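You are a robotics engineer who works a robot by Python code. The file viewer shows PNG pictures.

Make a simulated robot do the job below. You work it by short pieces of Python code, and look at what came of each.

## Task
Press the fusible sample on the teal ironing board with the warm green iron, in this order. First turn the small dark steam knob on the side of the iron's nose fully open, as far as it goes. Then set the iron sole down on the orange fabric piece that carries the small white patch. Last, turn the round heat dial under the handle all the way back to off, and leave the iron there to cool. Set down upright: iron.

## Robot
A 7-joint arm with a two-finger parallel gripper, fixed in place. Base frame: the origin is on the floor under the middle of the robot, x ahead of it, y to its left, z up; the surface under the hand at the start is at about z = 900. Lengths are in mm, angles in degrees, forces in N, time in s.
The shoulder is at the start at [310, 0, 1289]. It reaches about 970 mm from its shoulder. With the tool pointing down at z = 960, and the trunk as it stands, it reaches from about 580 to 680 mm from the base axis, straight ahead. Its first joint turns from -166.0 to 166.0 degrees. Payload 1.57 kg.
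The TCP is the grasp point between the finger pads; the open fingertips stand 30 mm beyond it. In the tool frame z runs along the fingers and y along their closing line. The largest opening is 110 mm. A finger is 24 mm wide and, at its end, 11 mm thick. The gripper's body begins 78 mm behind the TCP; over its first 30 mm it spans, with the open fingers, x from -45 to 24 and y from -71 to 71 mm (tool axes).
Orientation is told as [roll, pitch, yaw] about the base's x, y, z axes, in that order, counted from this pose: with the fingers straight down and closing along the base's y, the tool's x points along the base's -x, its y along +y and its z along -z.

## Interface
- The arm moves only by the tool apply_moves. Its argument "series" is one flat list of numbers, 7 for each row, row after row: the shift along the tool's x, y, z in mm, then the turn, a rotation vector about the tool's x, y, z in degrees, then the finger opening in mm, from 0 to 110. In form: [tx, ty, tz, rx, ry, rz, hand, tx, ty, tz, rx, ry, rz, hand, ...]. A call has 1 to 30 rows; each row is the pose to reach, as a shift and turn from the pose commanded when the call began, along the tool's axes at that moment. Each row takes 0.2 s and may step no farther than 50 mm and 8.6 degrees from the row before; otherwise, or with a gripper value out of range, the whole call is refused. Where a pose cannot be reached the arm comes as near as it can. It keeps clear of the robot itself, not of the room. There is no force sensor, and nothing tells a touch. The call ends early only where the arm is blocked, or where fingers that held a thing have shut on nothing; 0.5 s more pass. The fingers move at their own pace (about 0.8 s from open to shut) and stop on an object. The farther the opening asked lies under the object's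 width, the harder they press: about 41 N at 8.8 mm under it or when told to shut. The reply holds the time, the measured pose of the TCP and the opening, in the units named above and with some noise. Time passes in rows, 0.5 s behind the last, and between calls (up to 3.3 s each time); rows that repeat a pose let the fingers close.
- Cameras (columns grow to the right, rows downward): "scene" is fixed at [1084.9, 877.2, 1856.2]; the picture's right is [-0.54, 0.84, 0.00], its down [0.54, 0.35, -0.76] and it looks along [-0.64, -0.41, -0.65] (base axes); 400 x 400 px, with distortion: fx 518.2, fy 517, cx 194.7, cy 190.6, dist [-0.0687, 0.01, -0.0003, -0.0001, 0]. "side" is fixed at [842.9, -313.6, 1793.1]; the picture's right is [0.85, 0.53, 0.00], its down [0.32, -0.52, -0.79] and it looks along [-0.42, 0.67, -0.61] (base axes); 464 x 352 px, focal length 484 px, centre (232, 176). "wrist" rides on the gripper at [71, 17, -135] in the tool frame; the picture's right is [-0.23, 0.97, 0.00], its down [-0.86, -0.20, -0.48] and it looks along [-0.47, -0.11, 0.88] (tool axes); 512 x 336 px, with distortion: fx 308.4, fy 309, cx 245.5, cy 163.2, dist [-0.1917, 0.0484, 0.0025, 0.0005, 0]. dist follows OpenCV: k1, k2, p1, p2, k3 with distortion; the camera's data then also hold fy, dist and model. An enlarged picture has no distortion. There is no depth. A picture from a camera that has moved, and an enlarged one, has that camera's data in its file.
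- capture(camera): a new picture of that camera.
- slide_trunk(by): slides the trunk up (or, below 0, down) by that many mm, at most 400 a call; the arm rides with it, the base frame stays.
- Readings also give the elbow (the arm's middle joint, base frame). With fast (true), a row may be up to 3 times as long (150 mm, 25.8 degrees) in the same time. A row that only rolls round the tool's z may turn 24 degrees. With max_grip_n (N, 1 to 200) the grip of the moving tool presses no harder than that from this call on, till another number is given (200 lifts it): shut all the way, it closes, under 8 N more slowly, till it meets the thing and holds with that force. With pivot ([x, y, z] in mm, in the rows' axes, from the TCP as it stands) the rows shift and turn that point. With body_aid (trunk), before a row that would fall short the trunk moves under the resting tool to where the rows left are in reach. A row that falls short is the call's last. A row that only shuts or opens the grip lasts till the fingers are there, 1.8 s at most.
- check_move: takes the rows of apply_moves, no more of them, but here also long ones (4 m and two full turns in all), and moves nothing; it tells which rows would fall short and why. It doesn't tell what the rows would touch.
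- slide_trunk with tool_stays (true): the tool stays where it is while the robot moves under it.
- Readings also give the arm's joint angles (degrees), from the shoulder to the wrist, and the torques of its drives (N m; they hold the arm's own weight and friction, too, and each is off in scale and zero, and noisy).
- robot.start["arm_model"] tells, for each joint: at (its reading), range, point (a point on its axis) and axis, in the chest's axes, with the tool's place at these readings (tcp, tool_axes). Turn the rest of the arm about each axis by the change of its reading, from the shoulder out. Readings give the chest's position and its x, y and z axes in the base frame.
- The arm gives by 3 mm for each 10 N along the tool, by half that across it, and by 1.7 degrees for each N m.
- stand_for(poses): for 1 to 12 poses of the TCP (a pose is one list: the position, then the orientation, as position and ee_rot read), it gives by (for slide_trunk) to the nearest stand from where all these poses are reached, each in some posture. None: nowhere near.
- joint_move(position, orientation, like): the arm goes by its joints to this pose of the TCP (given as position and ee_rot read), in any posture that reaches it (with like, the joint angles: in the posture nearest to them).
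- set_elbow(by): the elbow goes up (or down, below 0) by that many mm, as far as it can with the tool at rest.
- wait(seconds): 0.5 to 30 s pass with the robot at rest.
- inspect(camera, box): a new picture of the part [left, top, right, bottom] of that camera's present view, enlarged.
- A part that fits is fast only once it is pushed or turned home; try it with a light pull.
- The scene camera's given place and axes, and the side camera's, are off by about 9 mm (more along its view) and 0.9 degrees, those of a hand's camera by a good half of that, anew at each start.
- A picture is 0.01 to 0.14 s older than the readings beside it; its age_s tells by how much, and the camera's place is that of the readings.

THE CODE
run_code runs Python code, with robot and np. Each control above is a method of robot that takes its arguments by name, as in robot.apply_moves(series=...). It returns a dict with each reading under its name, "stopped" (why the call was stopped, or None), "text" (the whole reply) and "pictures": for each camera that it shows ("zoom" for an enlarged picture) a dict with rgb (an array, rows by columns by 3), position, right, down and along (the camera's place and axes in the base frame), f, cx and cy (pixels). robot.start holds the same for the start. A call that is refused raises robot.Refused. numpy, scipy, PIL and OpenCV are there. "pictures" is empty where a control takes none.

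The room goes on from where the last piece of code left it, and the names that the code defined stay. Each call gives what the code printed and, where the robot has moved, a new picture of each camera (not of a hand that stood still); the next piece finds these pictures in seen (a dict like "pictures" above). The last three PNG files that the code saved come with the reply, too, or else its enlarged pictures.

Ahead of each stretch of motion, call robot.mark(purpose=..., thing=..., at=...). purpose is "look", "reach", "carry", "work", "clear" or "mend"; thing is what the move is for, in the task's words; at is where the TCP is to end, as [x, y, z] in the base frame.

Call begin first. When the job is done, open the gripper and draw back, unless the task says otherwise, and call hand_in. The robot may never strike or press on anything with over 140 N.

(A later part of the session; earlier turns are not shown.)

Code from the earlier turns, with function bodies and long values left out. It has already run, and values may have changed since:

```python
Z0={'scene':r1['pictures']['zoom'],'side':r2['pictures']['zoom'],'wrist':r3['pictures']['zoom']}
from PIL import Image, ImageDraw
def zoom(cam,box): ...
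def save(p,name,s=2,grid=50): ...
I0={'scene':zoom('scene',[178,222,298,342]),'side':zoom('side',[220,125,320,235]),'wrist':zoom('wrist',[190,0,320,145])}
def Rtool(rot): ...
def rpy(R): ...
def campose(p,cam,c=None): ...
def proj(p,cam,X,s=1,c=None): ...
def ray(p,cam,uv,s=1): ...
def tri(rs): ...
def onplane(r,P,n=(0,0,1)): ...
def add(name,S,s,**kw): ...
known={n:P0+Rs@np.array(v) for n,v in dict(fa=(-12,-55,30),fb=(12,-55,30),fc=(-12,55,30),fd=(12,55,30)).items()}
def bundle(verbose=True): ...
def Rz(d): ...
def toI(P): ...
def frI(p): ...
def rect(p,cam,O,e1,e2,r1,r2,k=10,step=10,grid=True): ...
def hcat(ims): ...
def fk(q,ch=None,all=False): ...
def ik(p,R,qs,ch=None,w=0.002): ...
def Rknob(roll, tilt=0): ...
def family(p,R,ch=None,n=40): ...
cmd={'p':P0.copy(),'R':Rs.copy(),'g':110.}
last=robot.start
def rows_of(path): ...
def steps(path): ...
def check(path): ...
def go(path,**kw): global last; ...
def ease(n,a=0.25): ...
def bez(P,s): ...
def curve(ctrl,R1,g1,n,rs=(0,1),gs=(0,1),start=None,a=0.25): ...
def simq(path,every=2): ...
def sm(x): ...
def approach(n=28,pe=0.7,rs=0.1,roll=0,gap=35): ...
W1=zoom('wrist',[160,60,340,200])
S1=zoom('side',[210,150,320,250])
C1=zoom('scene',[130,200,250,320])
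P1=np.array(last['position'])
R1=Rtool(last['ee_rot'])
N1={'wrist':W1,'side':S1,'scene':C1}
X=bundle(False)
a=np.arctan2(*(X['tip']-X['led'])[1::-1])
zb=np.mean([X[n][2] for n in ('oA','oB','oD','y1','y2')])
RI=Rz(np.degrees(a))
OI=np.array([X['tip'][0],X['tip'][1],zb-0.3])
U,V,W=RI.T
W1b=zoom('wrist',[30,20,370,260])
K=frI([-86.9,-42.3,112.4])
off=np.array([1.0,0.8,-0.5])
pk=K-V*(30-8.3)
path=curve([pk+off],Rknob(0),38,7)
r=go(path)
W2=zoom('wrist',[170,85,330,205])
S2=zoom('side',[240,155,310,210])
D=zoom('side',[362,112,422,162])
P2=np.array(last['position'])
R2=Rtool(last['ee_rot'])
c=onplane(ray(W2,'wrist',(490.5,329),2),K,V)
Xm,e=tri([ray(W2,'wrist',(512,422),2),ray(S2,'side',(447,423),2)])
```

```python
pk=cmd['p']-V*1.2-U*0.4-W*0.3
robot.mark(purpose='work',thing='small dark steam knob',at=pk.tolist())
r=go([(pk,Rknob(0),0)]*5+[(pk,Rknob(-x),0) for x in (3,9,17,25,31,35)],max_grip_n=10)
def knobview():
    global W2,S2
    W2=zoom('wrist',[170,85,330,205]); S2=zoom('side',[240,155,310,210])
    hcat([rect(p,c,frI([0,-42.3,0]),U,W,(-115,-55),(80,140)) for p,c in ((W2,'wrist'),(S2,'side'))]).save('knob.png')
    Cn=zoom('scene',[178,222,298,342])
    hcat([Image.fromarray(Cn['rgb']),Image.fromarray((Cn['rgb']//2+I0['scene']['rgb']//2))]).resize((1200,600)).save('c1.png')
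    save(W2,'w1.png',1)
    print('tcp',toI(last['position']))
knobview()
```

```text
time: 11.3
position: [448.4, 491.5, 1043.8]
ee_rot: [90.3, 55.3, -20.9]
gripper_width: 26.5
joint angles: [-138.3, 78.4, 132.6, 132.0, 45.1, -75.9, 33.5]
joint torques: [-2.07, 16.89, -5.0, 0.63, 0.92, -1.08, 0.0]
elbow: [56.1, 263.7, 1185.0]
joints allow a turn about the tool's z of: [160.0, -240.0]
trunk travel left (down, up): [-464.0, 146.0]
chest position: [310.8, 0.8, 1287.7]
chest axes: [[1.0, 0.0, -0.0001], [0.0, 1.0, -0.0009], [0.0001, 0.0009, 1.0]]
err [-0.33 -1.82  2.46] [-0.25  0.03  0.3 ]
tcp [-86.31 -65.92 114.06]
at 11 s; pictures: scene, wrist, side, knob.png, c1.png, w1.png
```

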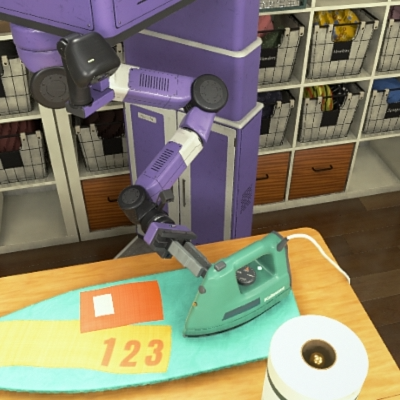

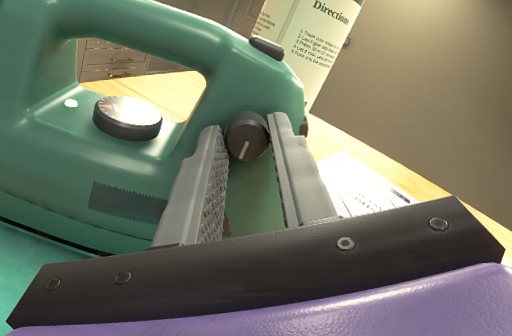

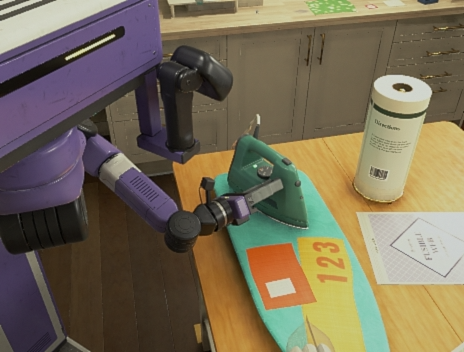

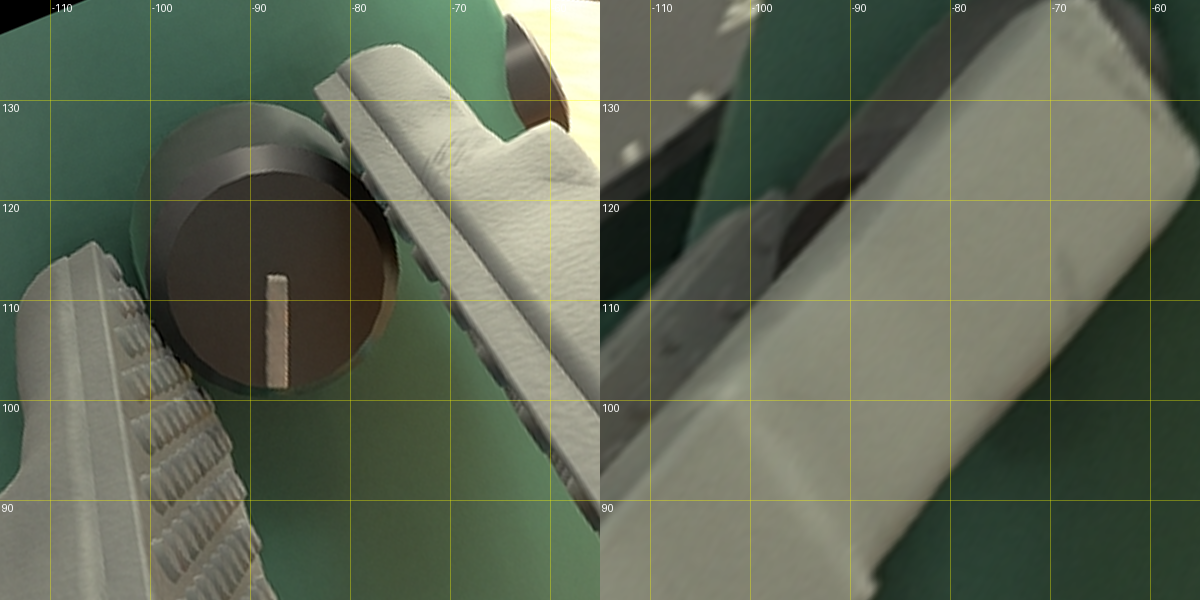

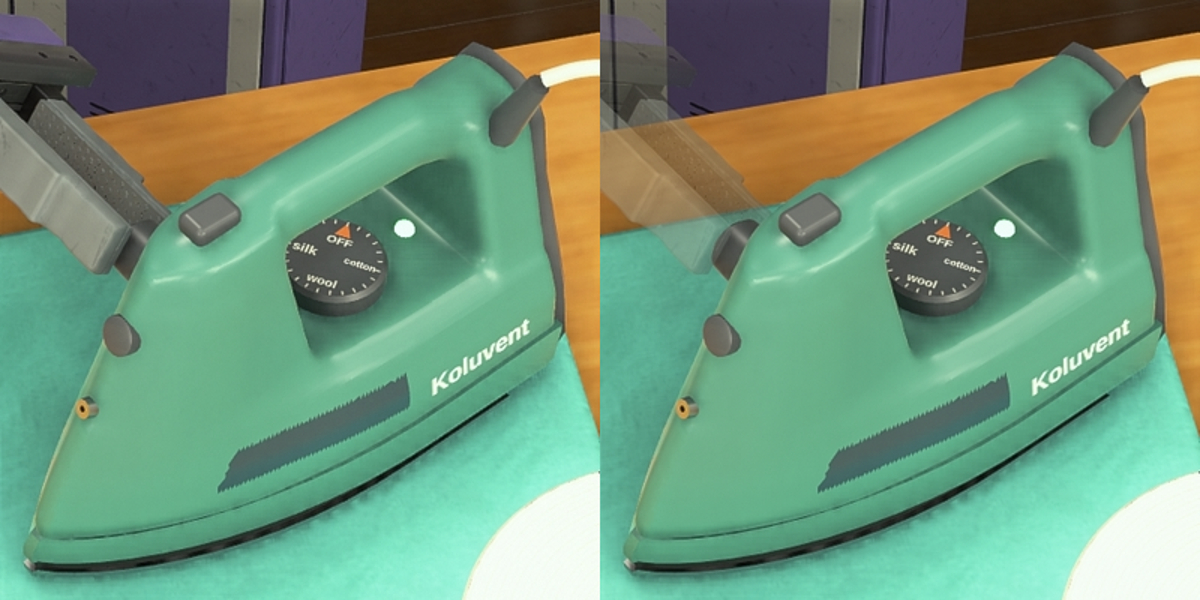

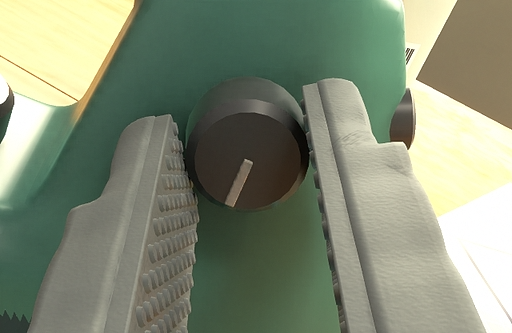

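```python
robot.mark(purpose='work',thing='small dark steam knob',at=pk.tolist())
r=go([(pk,Rknob(-35+70*s),0) for s in ease(8)],max_grip_n=10)
knobview()
```

```text
time: 13.2
position: [447.9, 491.6, 1044.0]
ee_rot: [-89.7, 55.1, 159.6]
gripper_width: 26.4
joint angles: [-129.9, 86.8, 138.3, 132.2, 42.1, -84.9, 93.9]
joint torques: [-1.92, 19.28, -5.68, -0.82, 1.5, -1.88, 0.24]
elbow: [84.8, 306.7, 1238.6]
joints allow a turn about the tool's z of: [90.0, -310.0]
trunk travel left (down, up): [-464.0, 146.0]
chest position: [310.9, 1.0, 1288.0]
chest axes: [[1.0, 0.0, -0.0003], [0.0, 1.0, -0.001], [0.0003, 0.001, 1.0]]
err [-0.83 -1.72  2.66] [ 0.16 -0.32 -0.1 ]
tcp [-86.81 -66.   114.26]
at 13 s; pictures: scene, wrist, side, knob.png, c1.png, w1.png
```

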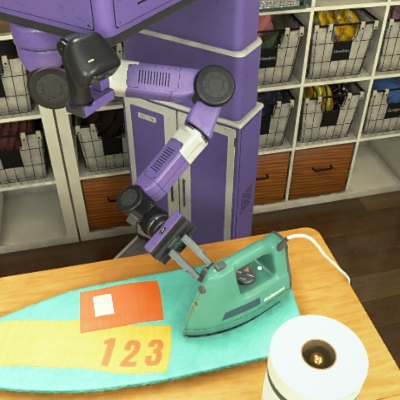

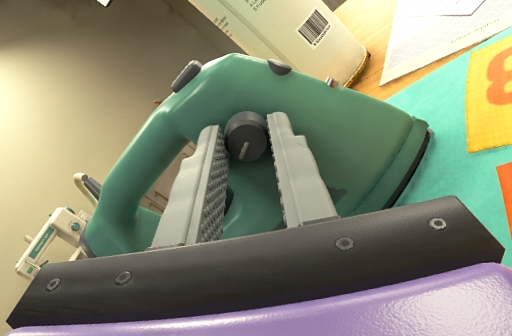

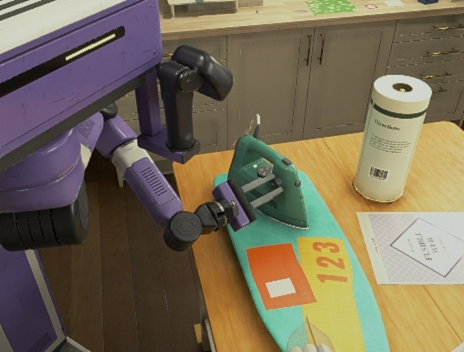

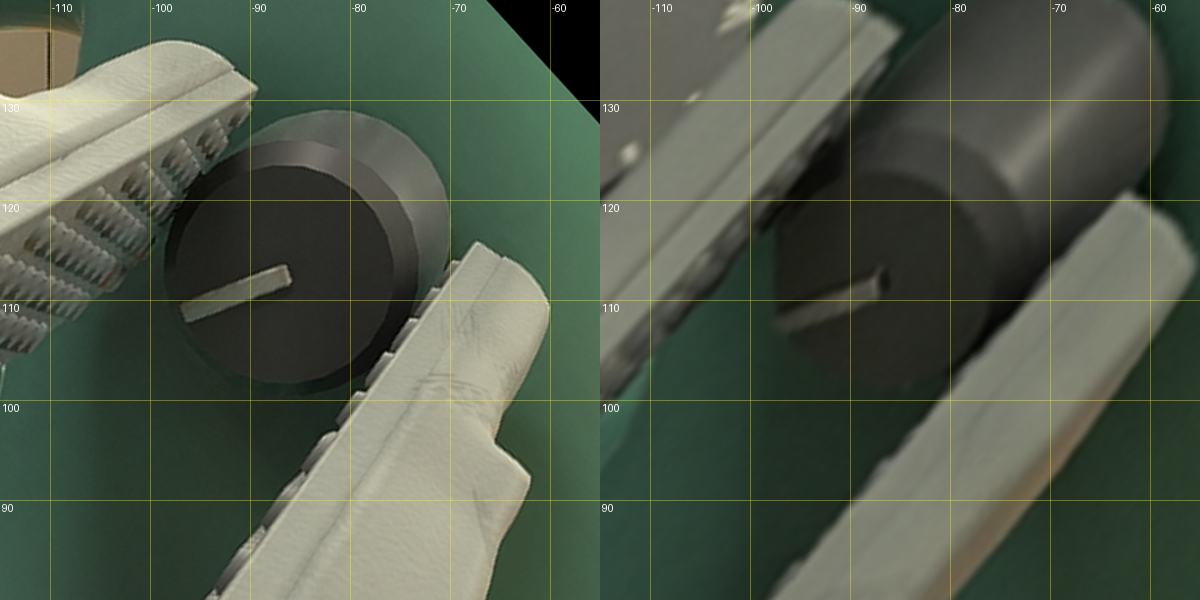

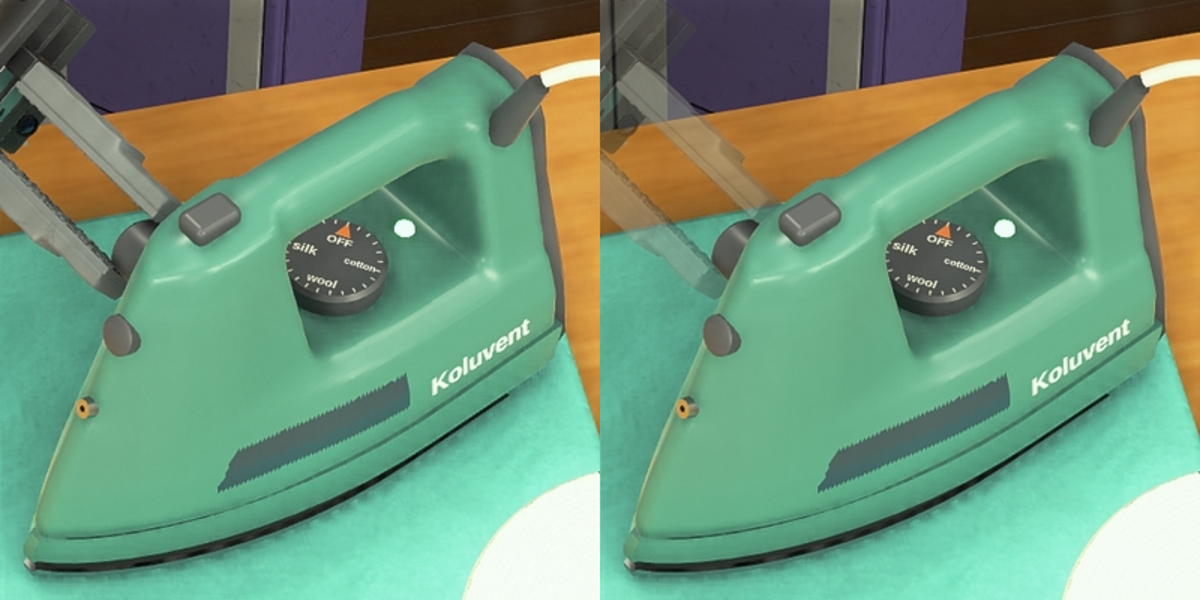

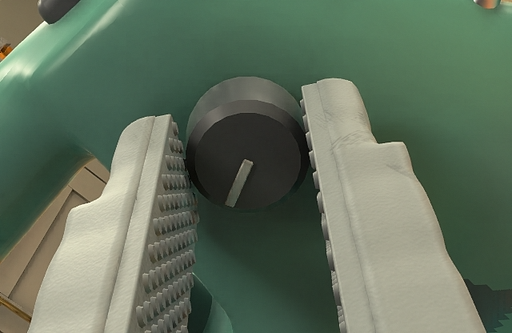

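```python
path=[(pk,Rknob(35+65*s),0) for s in ease(7)]
check(path)
r=go(path,max_grip_n=10)
knobview()
```

```text
rows 7 max step [ 0.   12.38]
every row is in reach
time: 14.9
position: [448.2, 492.7, 1044.2]
ee_rot: [-90.2, -9.8, 158.9]
gripper_width: 25.7
joint angles: [-125.0, 91.1, 142.2, 132.1, 40.5, -89.5, 153.1]
joint torques: [-0.43, 18.64, -3.69, -0.34, 1.01, -0.7, 0.32]
elbow: [108.6, 326.4, 1265.9]
joints allow a turn about the tool's z of: [20.0, -360.0]
trunk travel left (down, up): [-464.0, 146.0]
chest position: [310.7, 1.0, 1287.7]
chest axes: [[1.0, 0.0, -0.0001], [0.0, 1.0, -0.001], [0.0001, 0.001, 1.0]]
err [-0.53 -0.62  2.86] [ 0.22  0.14 -0.2 ]
tcp [-86.92 -64.87 114.46]
at 15 s; pictures: scene, wrist, side, knob.png, c1.png, w1.png
```

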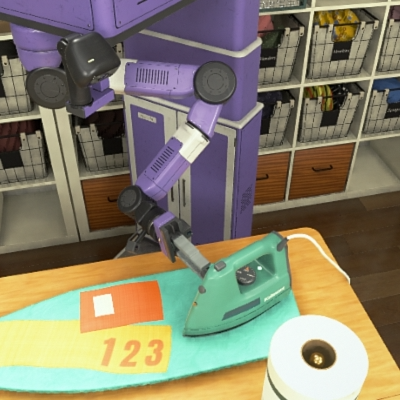

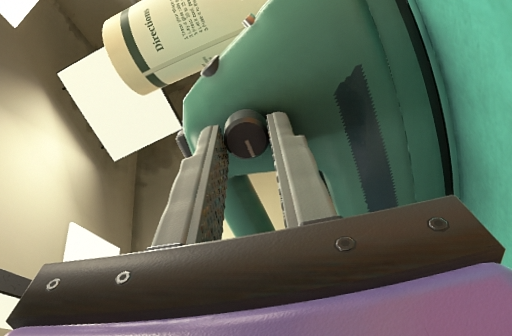

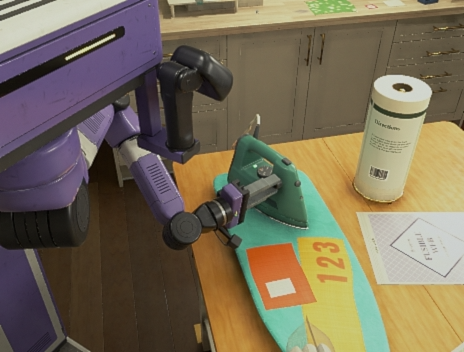

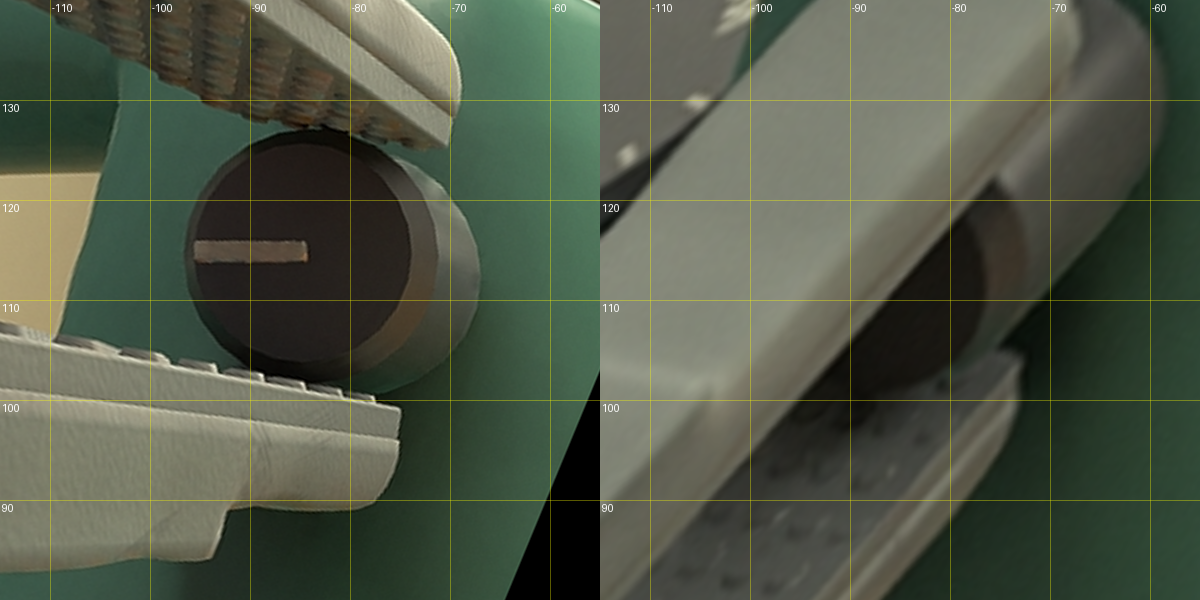

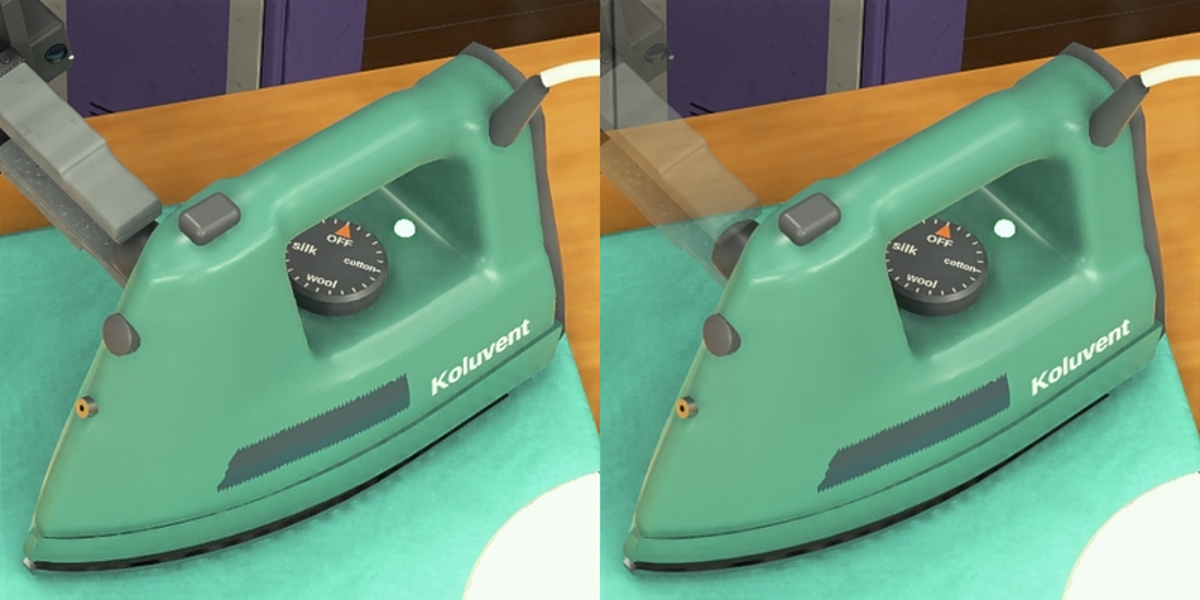

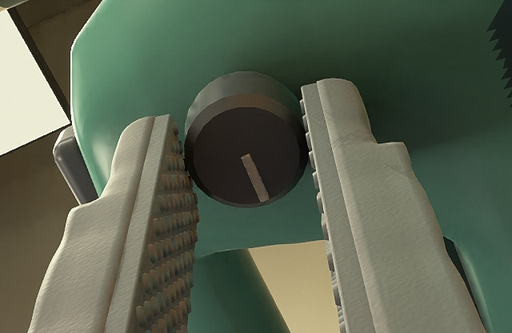

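```python
def boxd(P,lo,hi): return np.linalg.norm(np.maximum(np.maximum(np.array(lo)-P,P-np.array(hi)),0),axis=-1)
iron_boxes=[((-290,-62,0),(0,62,30)),((-290,-52,0),(-10,52,78)),((-128,-33,78),(-25,33,110)),((-128,-27,110),(-45,27,166)),((-230,-17,125),(-120,17,163)),((-285,-50,78),(-215,50,155)),((-100,-43,99),(-73,-25,126)),((-290,15,140),(-225,60,195))]
def hand_pts(g):
    P=[(x,s*(g/2+t),z) for x in (-12,0,12) for s in (-1,1) for z in np.arange(-78,31,12) for t in (0,11 if z>5 else 16)]
    P+=[(x,y,z) for x in (-45,-10,24) for y in np.linspace(-71,71,7) for z in (-78,-108)]+[(71+a,17+b,-120) for a in (-20,20) for b in (-20,20)]
    return np.array(P,float)
def clear(path):
    return [round(float(min(boxd(toI(p+hand_pts(g)@R.T),*b).min() for b in iron_boxes))) for p,R,g in path]
n=30; s=ease(n,0.14); t=np.arange(1,n+1)/n
tip0=cmd['p']+V*30
C=bez([tip0,frI([-87,-110,112]),frI([-130,-110,215]),frI([-163.6,-10,240]),frI([-163.6,0,185])],ease(n,0.15))
path=[]
for i in range(n):
    R=Rknob(100-190*s[i],90*s[i]); path.append((C[i]-R[:,2]*30,R,38+(66-38)*sm((t[i]-0.5)/0.4)))
print(rpy(path[-1][1])); check(path); simq(path,3); print(clear(path))
```

```text
[  0.     0.   -20.96]
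rows 30 max step [10.26  8.15]
would fall short: row 8, 9, 10, 11, 12, 13, 14, 27, 28, 29, 30 (row 8: joint 4 at its end (1 is at the shoulder); short by 3.0 mm and 2.0 degrees; another posture of the arm reaches the last pose; with body_aid the robot looks for a place from which the rows are in reach)
2 [-128.   92.  140.  135.   37.  -86.  148.] 0.0 elbow [  97.  317. 1270.] tipI [-87. -43. 112.] 38
5 [-135.   93.  132.  143.   24.  -78.  136.] 0.0 elbow [  59.  289. 1286.] tipI [-90. -65. 120.] 38
8 [-141.   98.  121.  147.    4.  -69.  122.] 5.0 elbow [  34.  263. 1324.] tipI [-99. -80. 138.] 38
11 [-145.  106.  108.  147.  -22.  -61.  108.] 0.9 elbow [  29.  242. 1382.] tipI [-111.  -84.  161.] 38
14 [-147.  111.   97.  141.  -49.  -55.  101.] 0.0 elbow [  31.  228. 1418.] tipI [-124.  -77.  182.] 38
17 [-145.  113.   92.  130.  -74.  -56.   97.] 0.0 elbow [  45.  235. 1434.] tipI [-136.  -62.  199.] 42
20 [-139.  113.   91.  116.  -92.  -63.   90.] 0.0 elbow [  70.  259. 1437.] tipI [-148.  -42.  209.] 52
23 [-131.  113.   94.  101. -103.  -72.   80.] 0.0 elbow [ 109.  292. 1433.] tipI [-158.  -19.  209.] 62
26 [-122.  111.   99.   86. -110.  -80.   67.] 0.0 elbow [ 152.  322. 1422.] tipI [-163.   -2.  193.] 66
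29 [-119.  111.  101.   81. -112.  -83.   62.] 0.0 elbow [ 169.  332. 1416.] tipI [-164.   -0.  185.] 66
[2, 3, 4, 5, 13, 21, 28, 35, 40, 43, 44, 45, 47, 48, 48, 47, 47, 47, 47, 47, 47, 49, 49, 46, 42, 37, 33, 30, 28, 27]
at 15 s; pictures: scene, wrist, side
```

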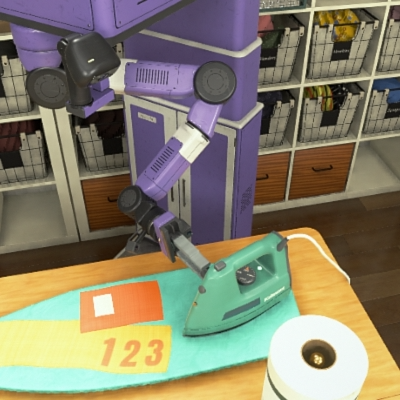

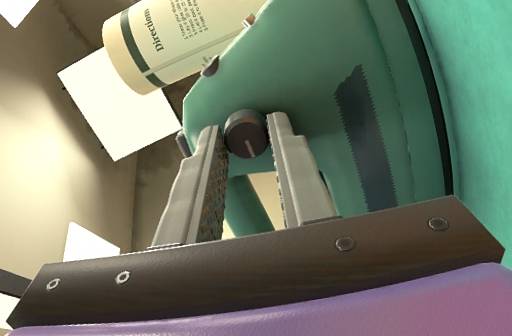

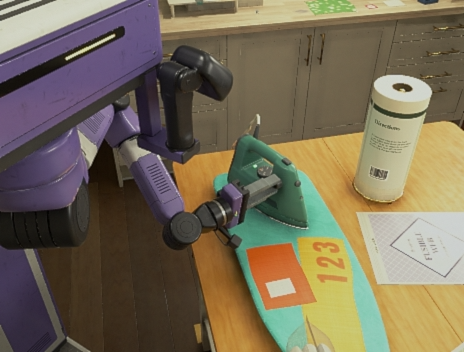

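```python
pb=pk-V*24
robot.mark(purpose='clear',thing='small dark steam knob',at=pb.tolist())
r=go([(pk,Rknob(100),40)]+[(pk-V*24*s,Rknob(100-22*s*s),40) for s in ease(4)])
knobview()
def swing(n=30,d=0.2,roll0=78):
    s=ease(n,0.16); t=np.arange(1,n+1)/n
    tip0=cmd['p']+V*30
    C=bez([tip0,frI([-100,-75,170]),frI([-150,-45,225]),frI([-163.6,0,220]),frI([-163.6,0,182])],sm((t-d)/(1-d)))
    path=[]
    for i in range(n):
        R=Rknob(roll0-(90+roll0)*s[i],90*s[i]); path.append((C[i]-R[:,2]*30,R,40+(66-40)*sm((t[i]-0.5)/0.4)))
    return path
path=swing(); check(path); simq(path,3); print(clear(path))
```

```text
Traceback (most recent call last):
  File "code20", line 4, in <module>
    r=go([(pk,Rknob(100),40)]+[(pk-V*24*s,Rknob(100-22*s*s),40) for s in ease(4)])
  File "code10", line 20, in go
    r=robot.apply_moves(series=rows_of(path),**kw); last=r
Refused: row 4 steps farther than a row can; nothing moved
at 15 s; pictures: scene, wrist, side
```

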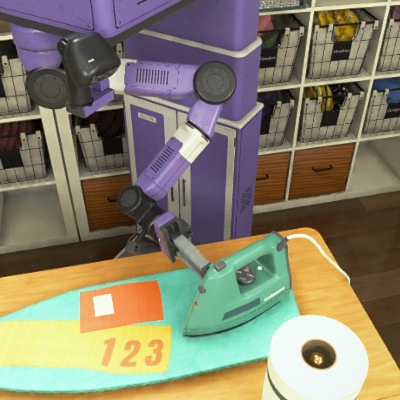

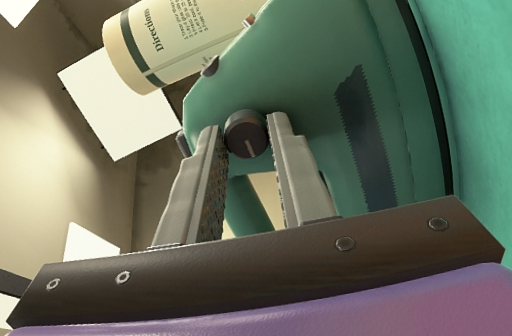

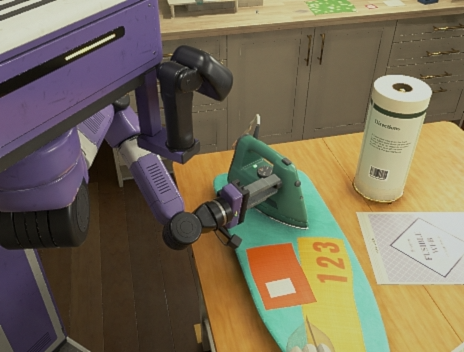

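```python
robot.mark(purpose='clear',thing='small dark steam knob',at=pb.tolist())
r=go([(pk,Rknob(100),40)]+[(pk-V*24*s,Rknob(a_),40) for s,a_ in zip(ease(5),(100,99,94,86,78))])
knobview()
def swing(n=30,d=0.2,roll0=78):
    s=ease(n,0.16); t=np.arange(1,n+1)/n
    tip0=cmd['p']+V*30
    C=bez([tip0,frI([-100,-75,170]),frI([-150,-45,225]),frI([-163.6,0,220]),frI([-163.6,0,182])],sm((t-d)/(1-d)))
    path=[]
    for i in range(n):
        R=Rknob(roll0-(90+roll0)*s[i],90*s[i]); path.append((C[i]-R[:,2]*30,R,40+(66-40)*sm((t[i]-0.5)/0.4)))
    return path
path=swing(); check(path); simq(path,3); print(clear(path))
```

```text
time: 16.8
position: [439.7, 471.4, 1043.5]
ee_rot: [-90.1, 11.9, 159.3]
gripper_width: 40.1
joint angles: [-131.6, 85.9, 140.5, 135.0, 45.1, -87.1, 138.5]
joint torques: [-0.7, 17.52, -4.72, 0.91, 1.38, -0.71, 0.16]
elbow: [75.5, 298.3, 1232.9]
joints allow a turn about the tool's z of: [40.0, -340.0]
trunk travel left (down, up): [-464.0, 146.0]
chest position: [311.3, 0.3, 1288.9]
chest axes: [[1.0, 0.0, -0.0001], [0.0, 1.0, -0.001], [0.0001, 0.001, 1.0]]
err [-0.44  0.49  2.16] [ 0.15 -0.25  0.1 ]
tcp [-87.24 -87.8  113.76]
rows 30 max step [12.29  7.56]
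every row is in reach
2 [-133.   87.  138.  136.   41.  -83.  134.] 0.0 elbow [  69.  292. 1239.] tipI [-87. -58. 112.] 40
5 [-138.   88.  130.  141.   26.  -76.  124.] 0.0 elbow [  50.  277. 1250.] tipI [-87. -58. 112.] 40
8 [-141.   89.  119.  143.    4.  -70.  115.] 0.0 elbow [  36.  265. 1265.] tipI [-88. -60. 119.] 40
11 [-143.   92.  106.  143.  -21.  -68.  106.] 0.0 elbow [  29.  258. 1290.] tipI [-95. -62. 137.] 40
14 [-143.   94.   93.  138.  -47.  -68.   99.] 0.0 elbow [  29.  257. 1317.] tipI [-107.  -60.  162.] 40
17 [-141.   96.   85.  128.  -69.  -72.   92.] 0.0 elbow [  41.  267. 1336.] tipI [-125.  -51.  187.] 44
20 [-136.   98.   81.  114.  -84.  -79.   85.] 0.0 elbow [  66.  287. 1351.] tipI [-144.  -33.  204.] 53
23 [-129.  100.   82.   98.  -93.  -86.   75.] 0.0 elbow [ 105.  315. 1359.] tipI [-159.  -11.  205.] 62
26 [-122.  100.   86.   85.  -98.  -92.   63.] 0.0 elbow [ 144.  337. 1356.] tipI [-163.   -1.  189.] 66
29 [-120.   99.   87.   81.  -99.  -94.   59.] 0.0 elbow [ 157.  344. 1354.] tipI [-164.   -0.  182.] 66
[6, 7, 8, 10, 11, 12, 11, 12, 14, 17, 19, 23, 26, 27, 24, 24, 27, 31, 33, 37, 43, 45, 44, 40, 36, 32, 29, 27, 25, 25]
at 17 s; pictures: scene, wrist, side, knob.png, c1.png, w1.png
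```

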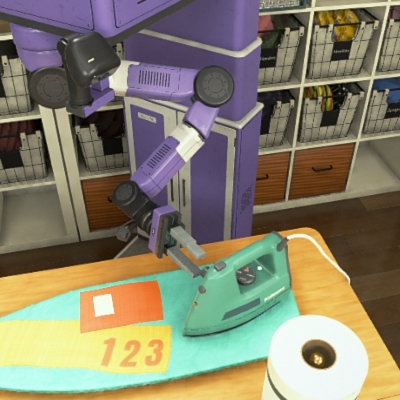

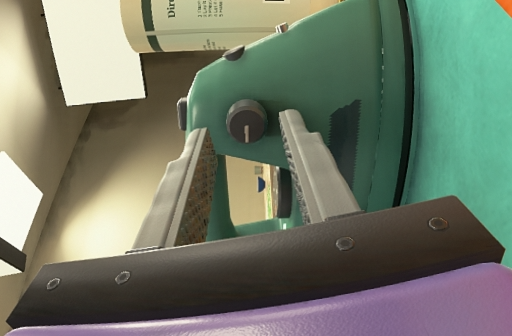

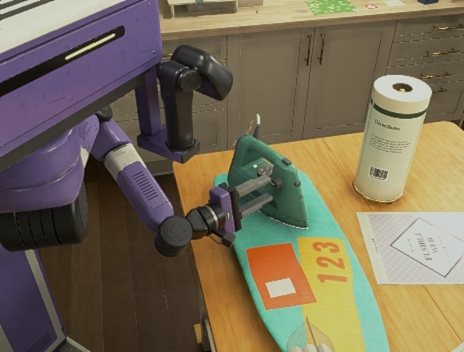

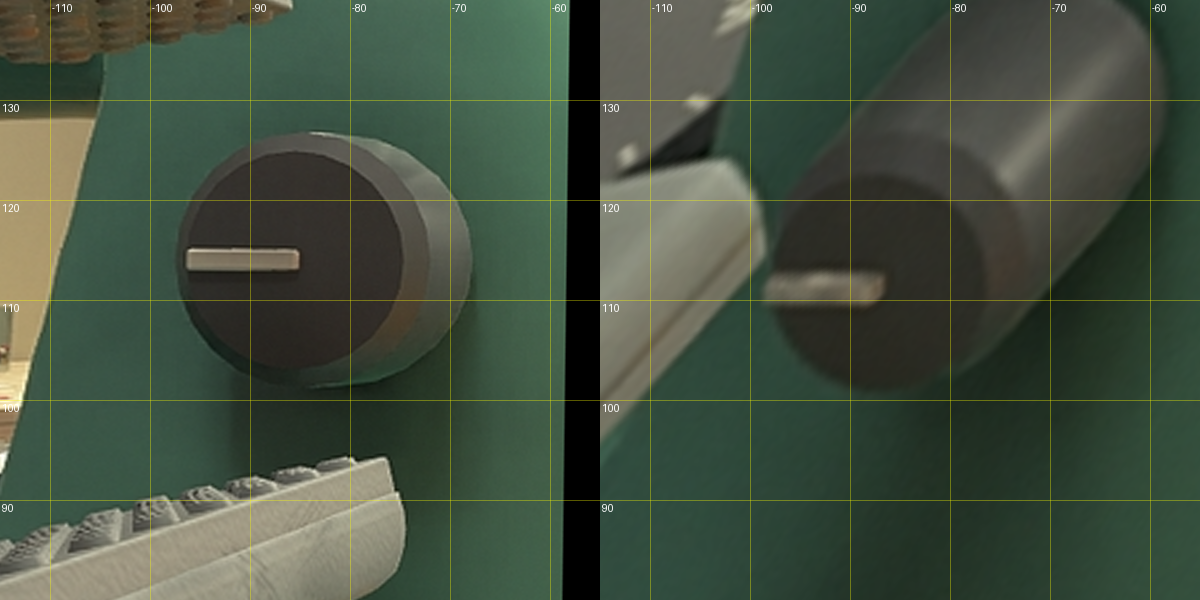

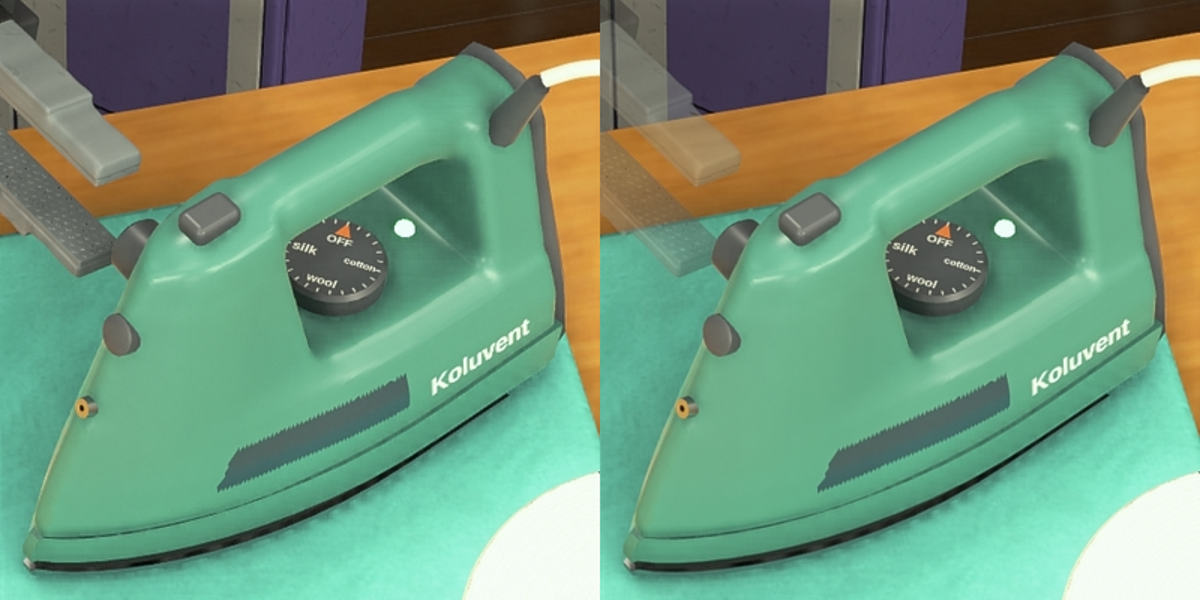

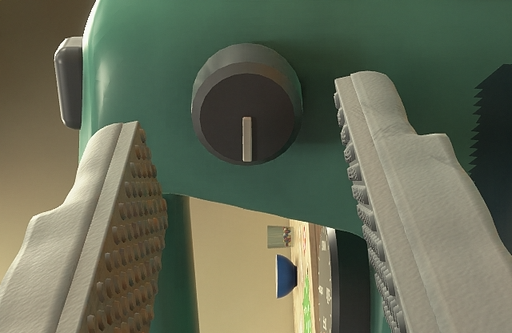

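```python
G=frI([-163.6,0,141])
robot.mark(purpose='reach',thing='green iron',at=G.tolist())
r=go(path)
print('tcp',toI(r['position']))
W3=zoom('wrist',[130,0,380,240]); save(W3,'w1.png',2)
S3=zoom('side',[220,105,330,205]); save(S3,'s1.png',2)
C3=zoom('scene',[190,195,300,305]); save(C3,'c1.png',2)
```

```text
time: 23.1
position: [399.3, 581.1, 1143.1]
ee_rot: [0.2, 0.0, -20.7]
gripper_width: 65.1
joint angles: [-120.2, 99.0, 85.9, 82.5, -98.2, -95.0, 57.8]
joint torques: [-0.19, 23.99, -6.77, -3.39, 0.14, -0.18, 0.14]
elbow: [154.1, 341.9, 1352.2]
joints allow a turn about the tool's z of: [110.0, -210.0]
trunk travel left (down, up): [-464.0, 146.0]
chest position: [311.3, 0.8, 1288.4]
chest axes: [[1.0, 0.0, -0.0002], [0.0, 1.0, -0.0014], [0.0002, 0.0014, 1.0]]
err [-0.5   0.4   1.36] [-0.2   0.   -0.26]
tcp [-164.21    0.19  213.36]
at 23 s; pictures: scene, wrist, side, w1.png, s1.png, c1.png
```

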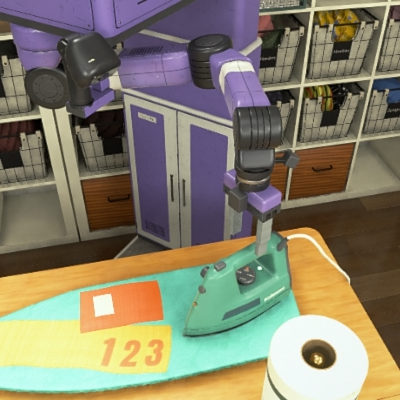

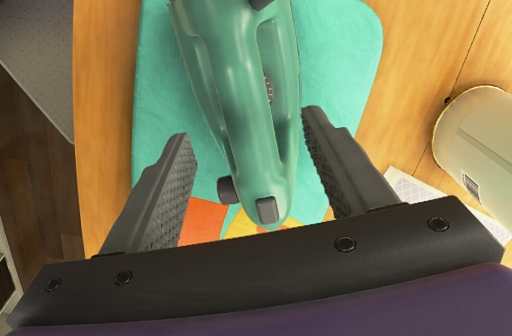

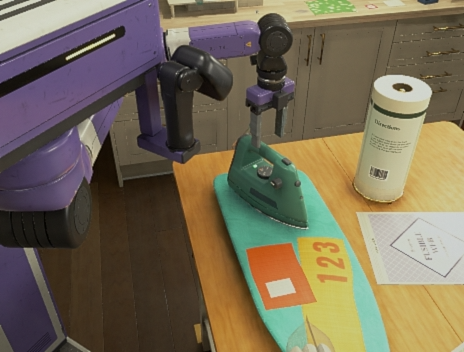

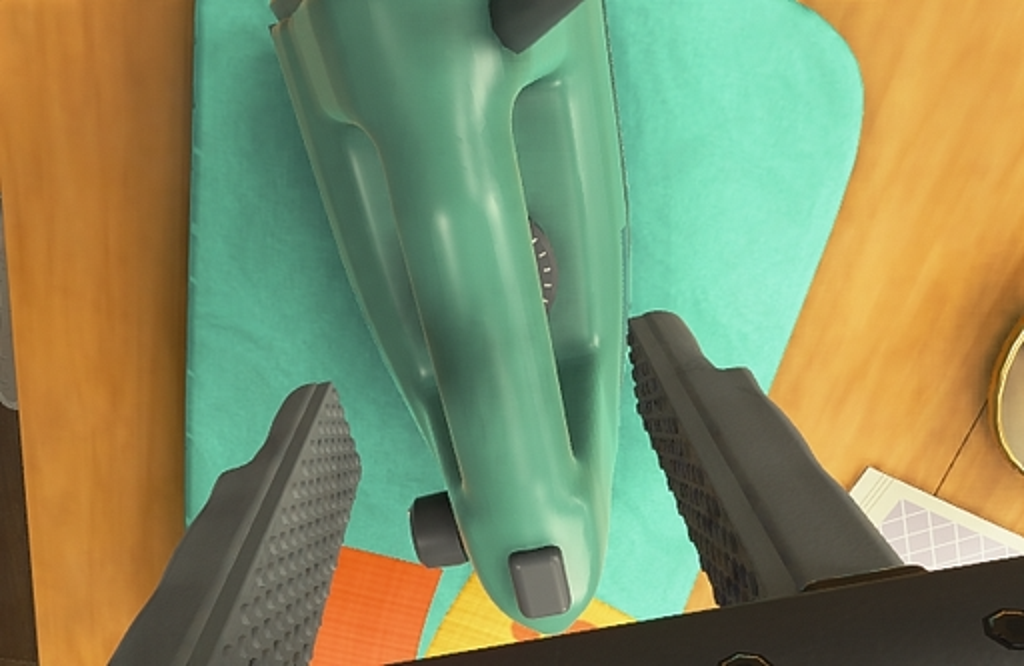

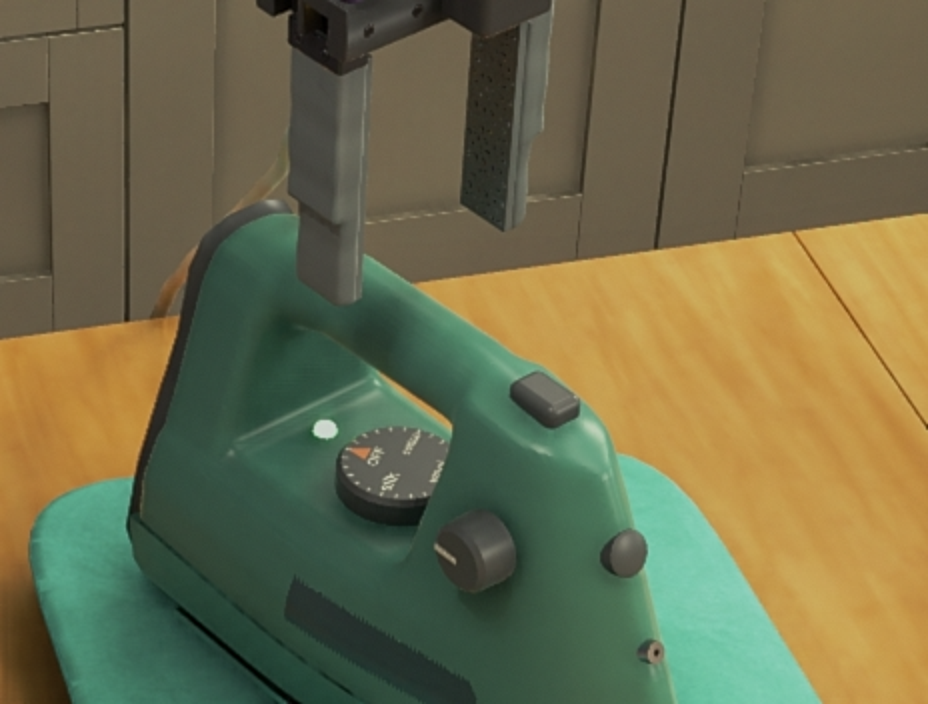

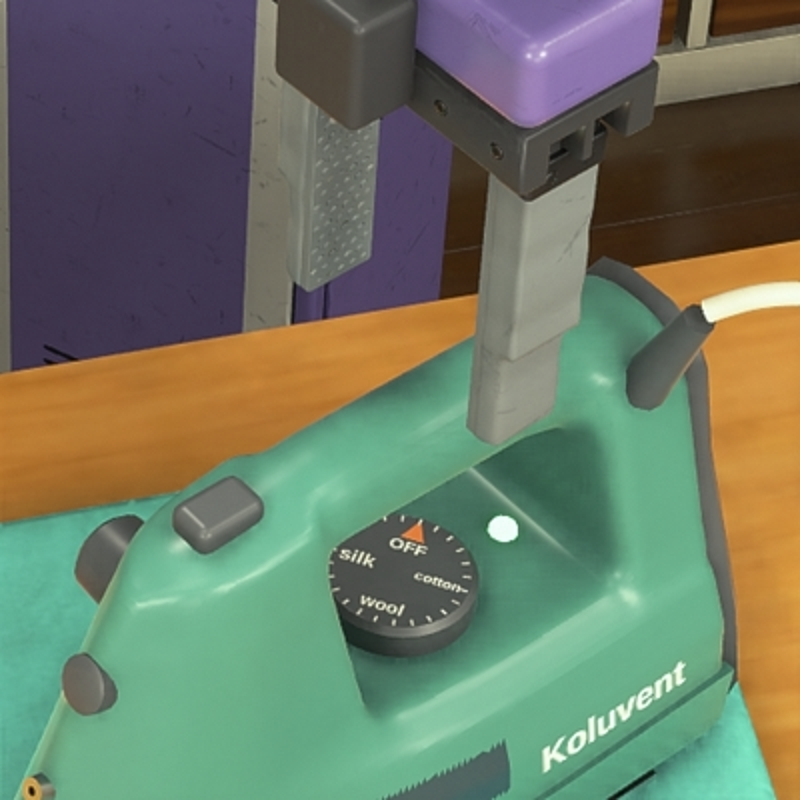

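```python
rect(W3,'wrist',frI([0,0,145]),U,V,(-260,-60),(-60,60),k=5).save('w1.png')
oc=np.mean([X[n] for n in ('oA','oB','oC','oD')],0); pc=np.mean([X[n] for n in ('p1','p2','p3','p4')],0)
d=(X['oC']+X['oD']-X['oA']-X['oB'])/2; yawF=np.degrees(np.arctan2(d[1],d[0])); print(oc,pc,yawF,np.linalg.norm(d))
# sole outline from the first pictures
for cam,uvs in (('scene',[(1017,793),(900,865),(750,965),(600,1035),(400,1100),(200,1138)]),('side',[(352,638),(450,720),(600,830),(800,930),(950,978)])):
    print(cam,[toI(onplane(ray(I0[cam],cam,uv,3),frI([0,0,7]))).round(0)[:2].tolist() for uv in uvs])
RF=Rz(yawF); UF,VF,_=RF.T
B0={'scene':zoom('scene',[0,200,310,400]),'side':zoom('side',[180,150,400,352])}
hcat([rect(B0[c],c,oc,UF,VF,(-420,220),(-150,280),k=1.3,step=50) for c in B0]).save('s1.png')
```

```text
[558.23 359.38 929.84] [577.5  325.79 930.19] -46.34838716178513 178.16638874858992
scene [[-223.0, 59.0], [-188.0, 58.0], [-144.0, 57.0], [-106.0, 52.0], [-62.0, 39.0], [-22.0, 21.0]]
side [[-223.0, -58.0], [-179.0, -58.0], [-119.0, -54.0], [-57.0, -38.0], [-20.0, -19.0]]
at 23 s; pictures: w1.png, s1.png
```

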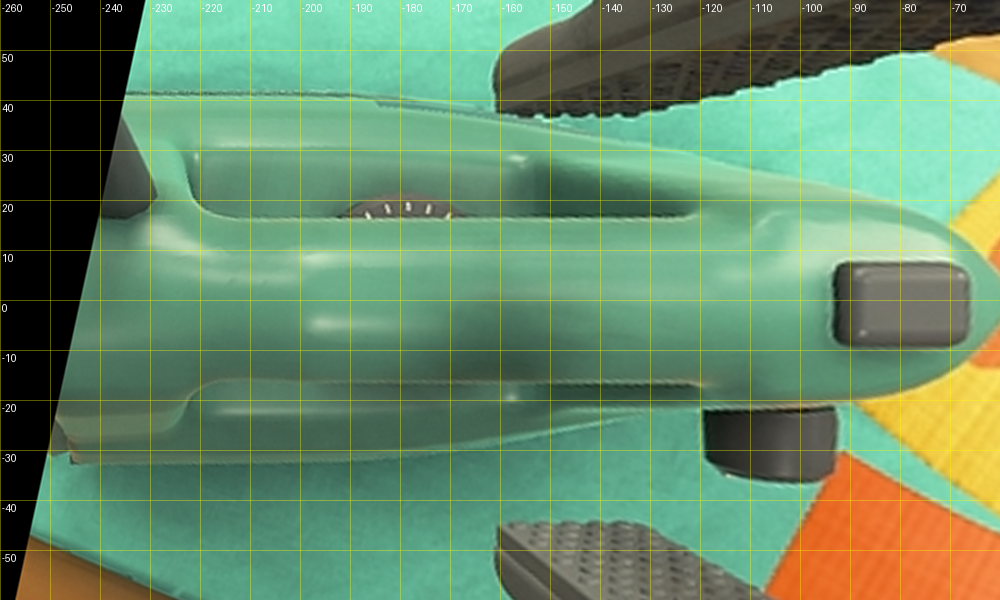

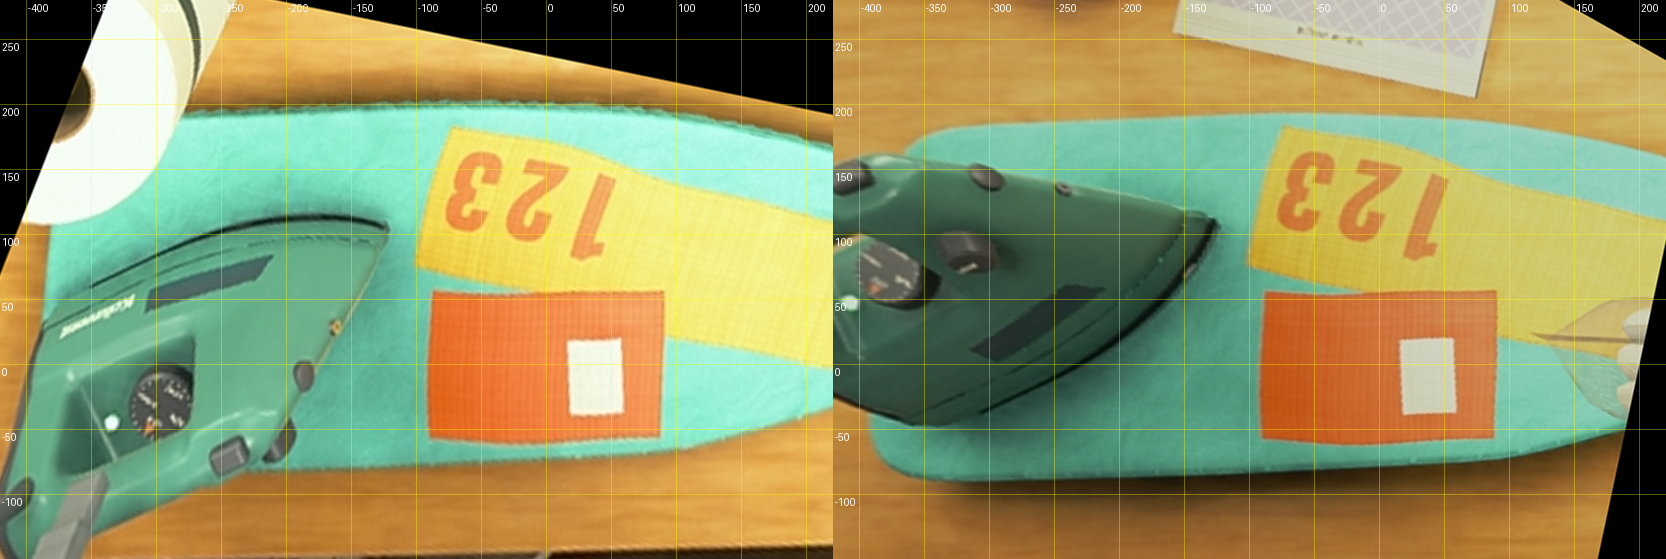

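```python
def Rdown(yaw): return Rtool([0,0,yaw])
yawI=np.degrees(a)
G=frI([-163.0,0,140])
OF=oc+143*UF-1*VF; OF[2]=OI[2]
GF=OF+RF@np.array([-163.0,0,140]); print(GF)
print(robot.stand_for(poses=[list(map(float,GF+[0,0,dz]))+[0,0,float(yawF+dy)] for dz,dy in ((45,0),(0,0),(-32,25),(-32,-25),(100,0))])['text'])
path=curve([G],Rdown(yawI),56,8)+[(G,Rdown(yawI),0)]*2
check(path)
robot.mark(purpose='reach',thing='green iron',at=G.tolist())
r=go(path,max_grip_n=200)
print('tcp',toI(r['position'])); grip_read=r
W4=zoom('wrist',[130,0,380,240]); save(W4,'w1.png',2)
C4=zoom('scene',[178,222,298,342]); save(C4,'c1.png',2)
```

```text
[ 543.7   373.16 1069.74]
by: 0.0
rows 10 max step [12.  0.]
every row is in reach
time: 25.6
position: [398.5, 580.9, 1072.0]
ee_rot: [-0.1, 0.1, -20.8]
gripper_width: 32.9
joint angles: [-120.4, 94.0, 90.7, 83.9, -94.0, -89.9, 57.3]
joint torques: [-1.16, 22.45, -7.14, -3.35, -0.52, -0.06, 0.58]
elbow: [149.2, 347.3, 1313.0]
joints allow a turn about the tool's z of: [110.0, -230.0]
trunk travel left (down, up): [-464.0, 146.0]
chest position: [308.8, 1.5, 1288.8]
chest axes: [[1.0, 0.0, -0.0002], [0.0, 1.0, -0.0014], [0.0002, 0.0014, 1.0]]
err [-1.86  0.41  2.26] [ 0.1   0.1  -0.16]
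tcp [-164.88   -0.28  142.26]
at 26 s; pictures: scene, wrist, side, w1.png, c1.png
```

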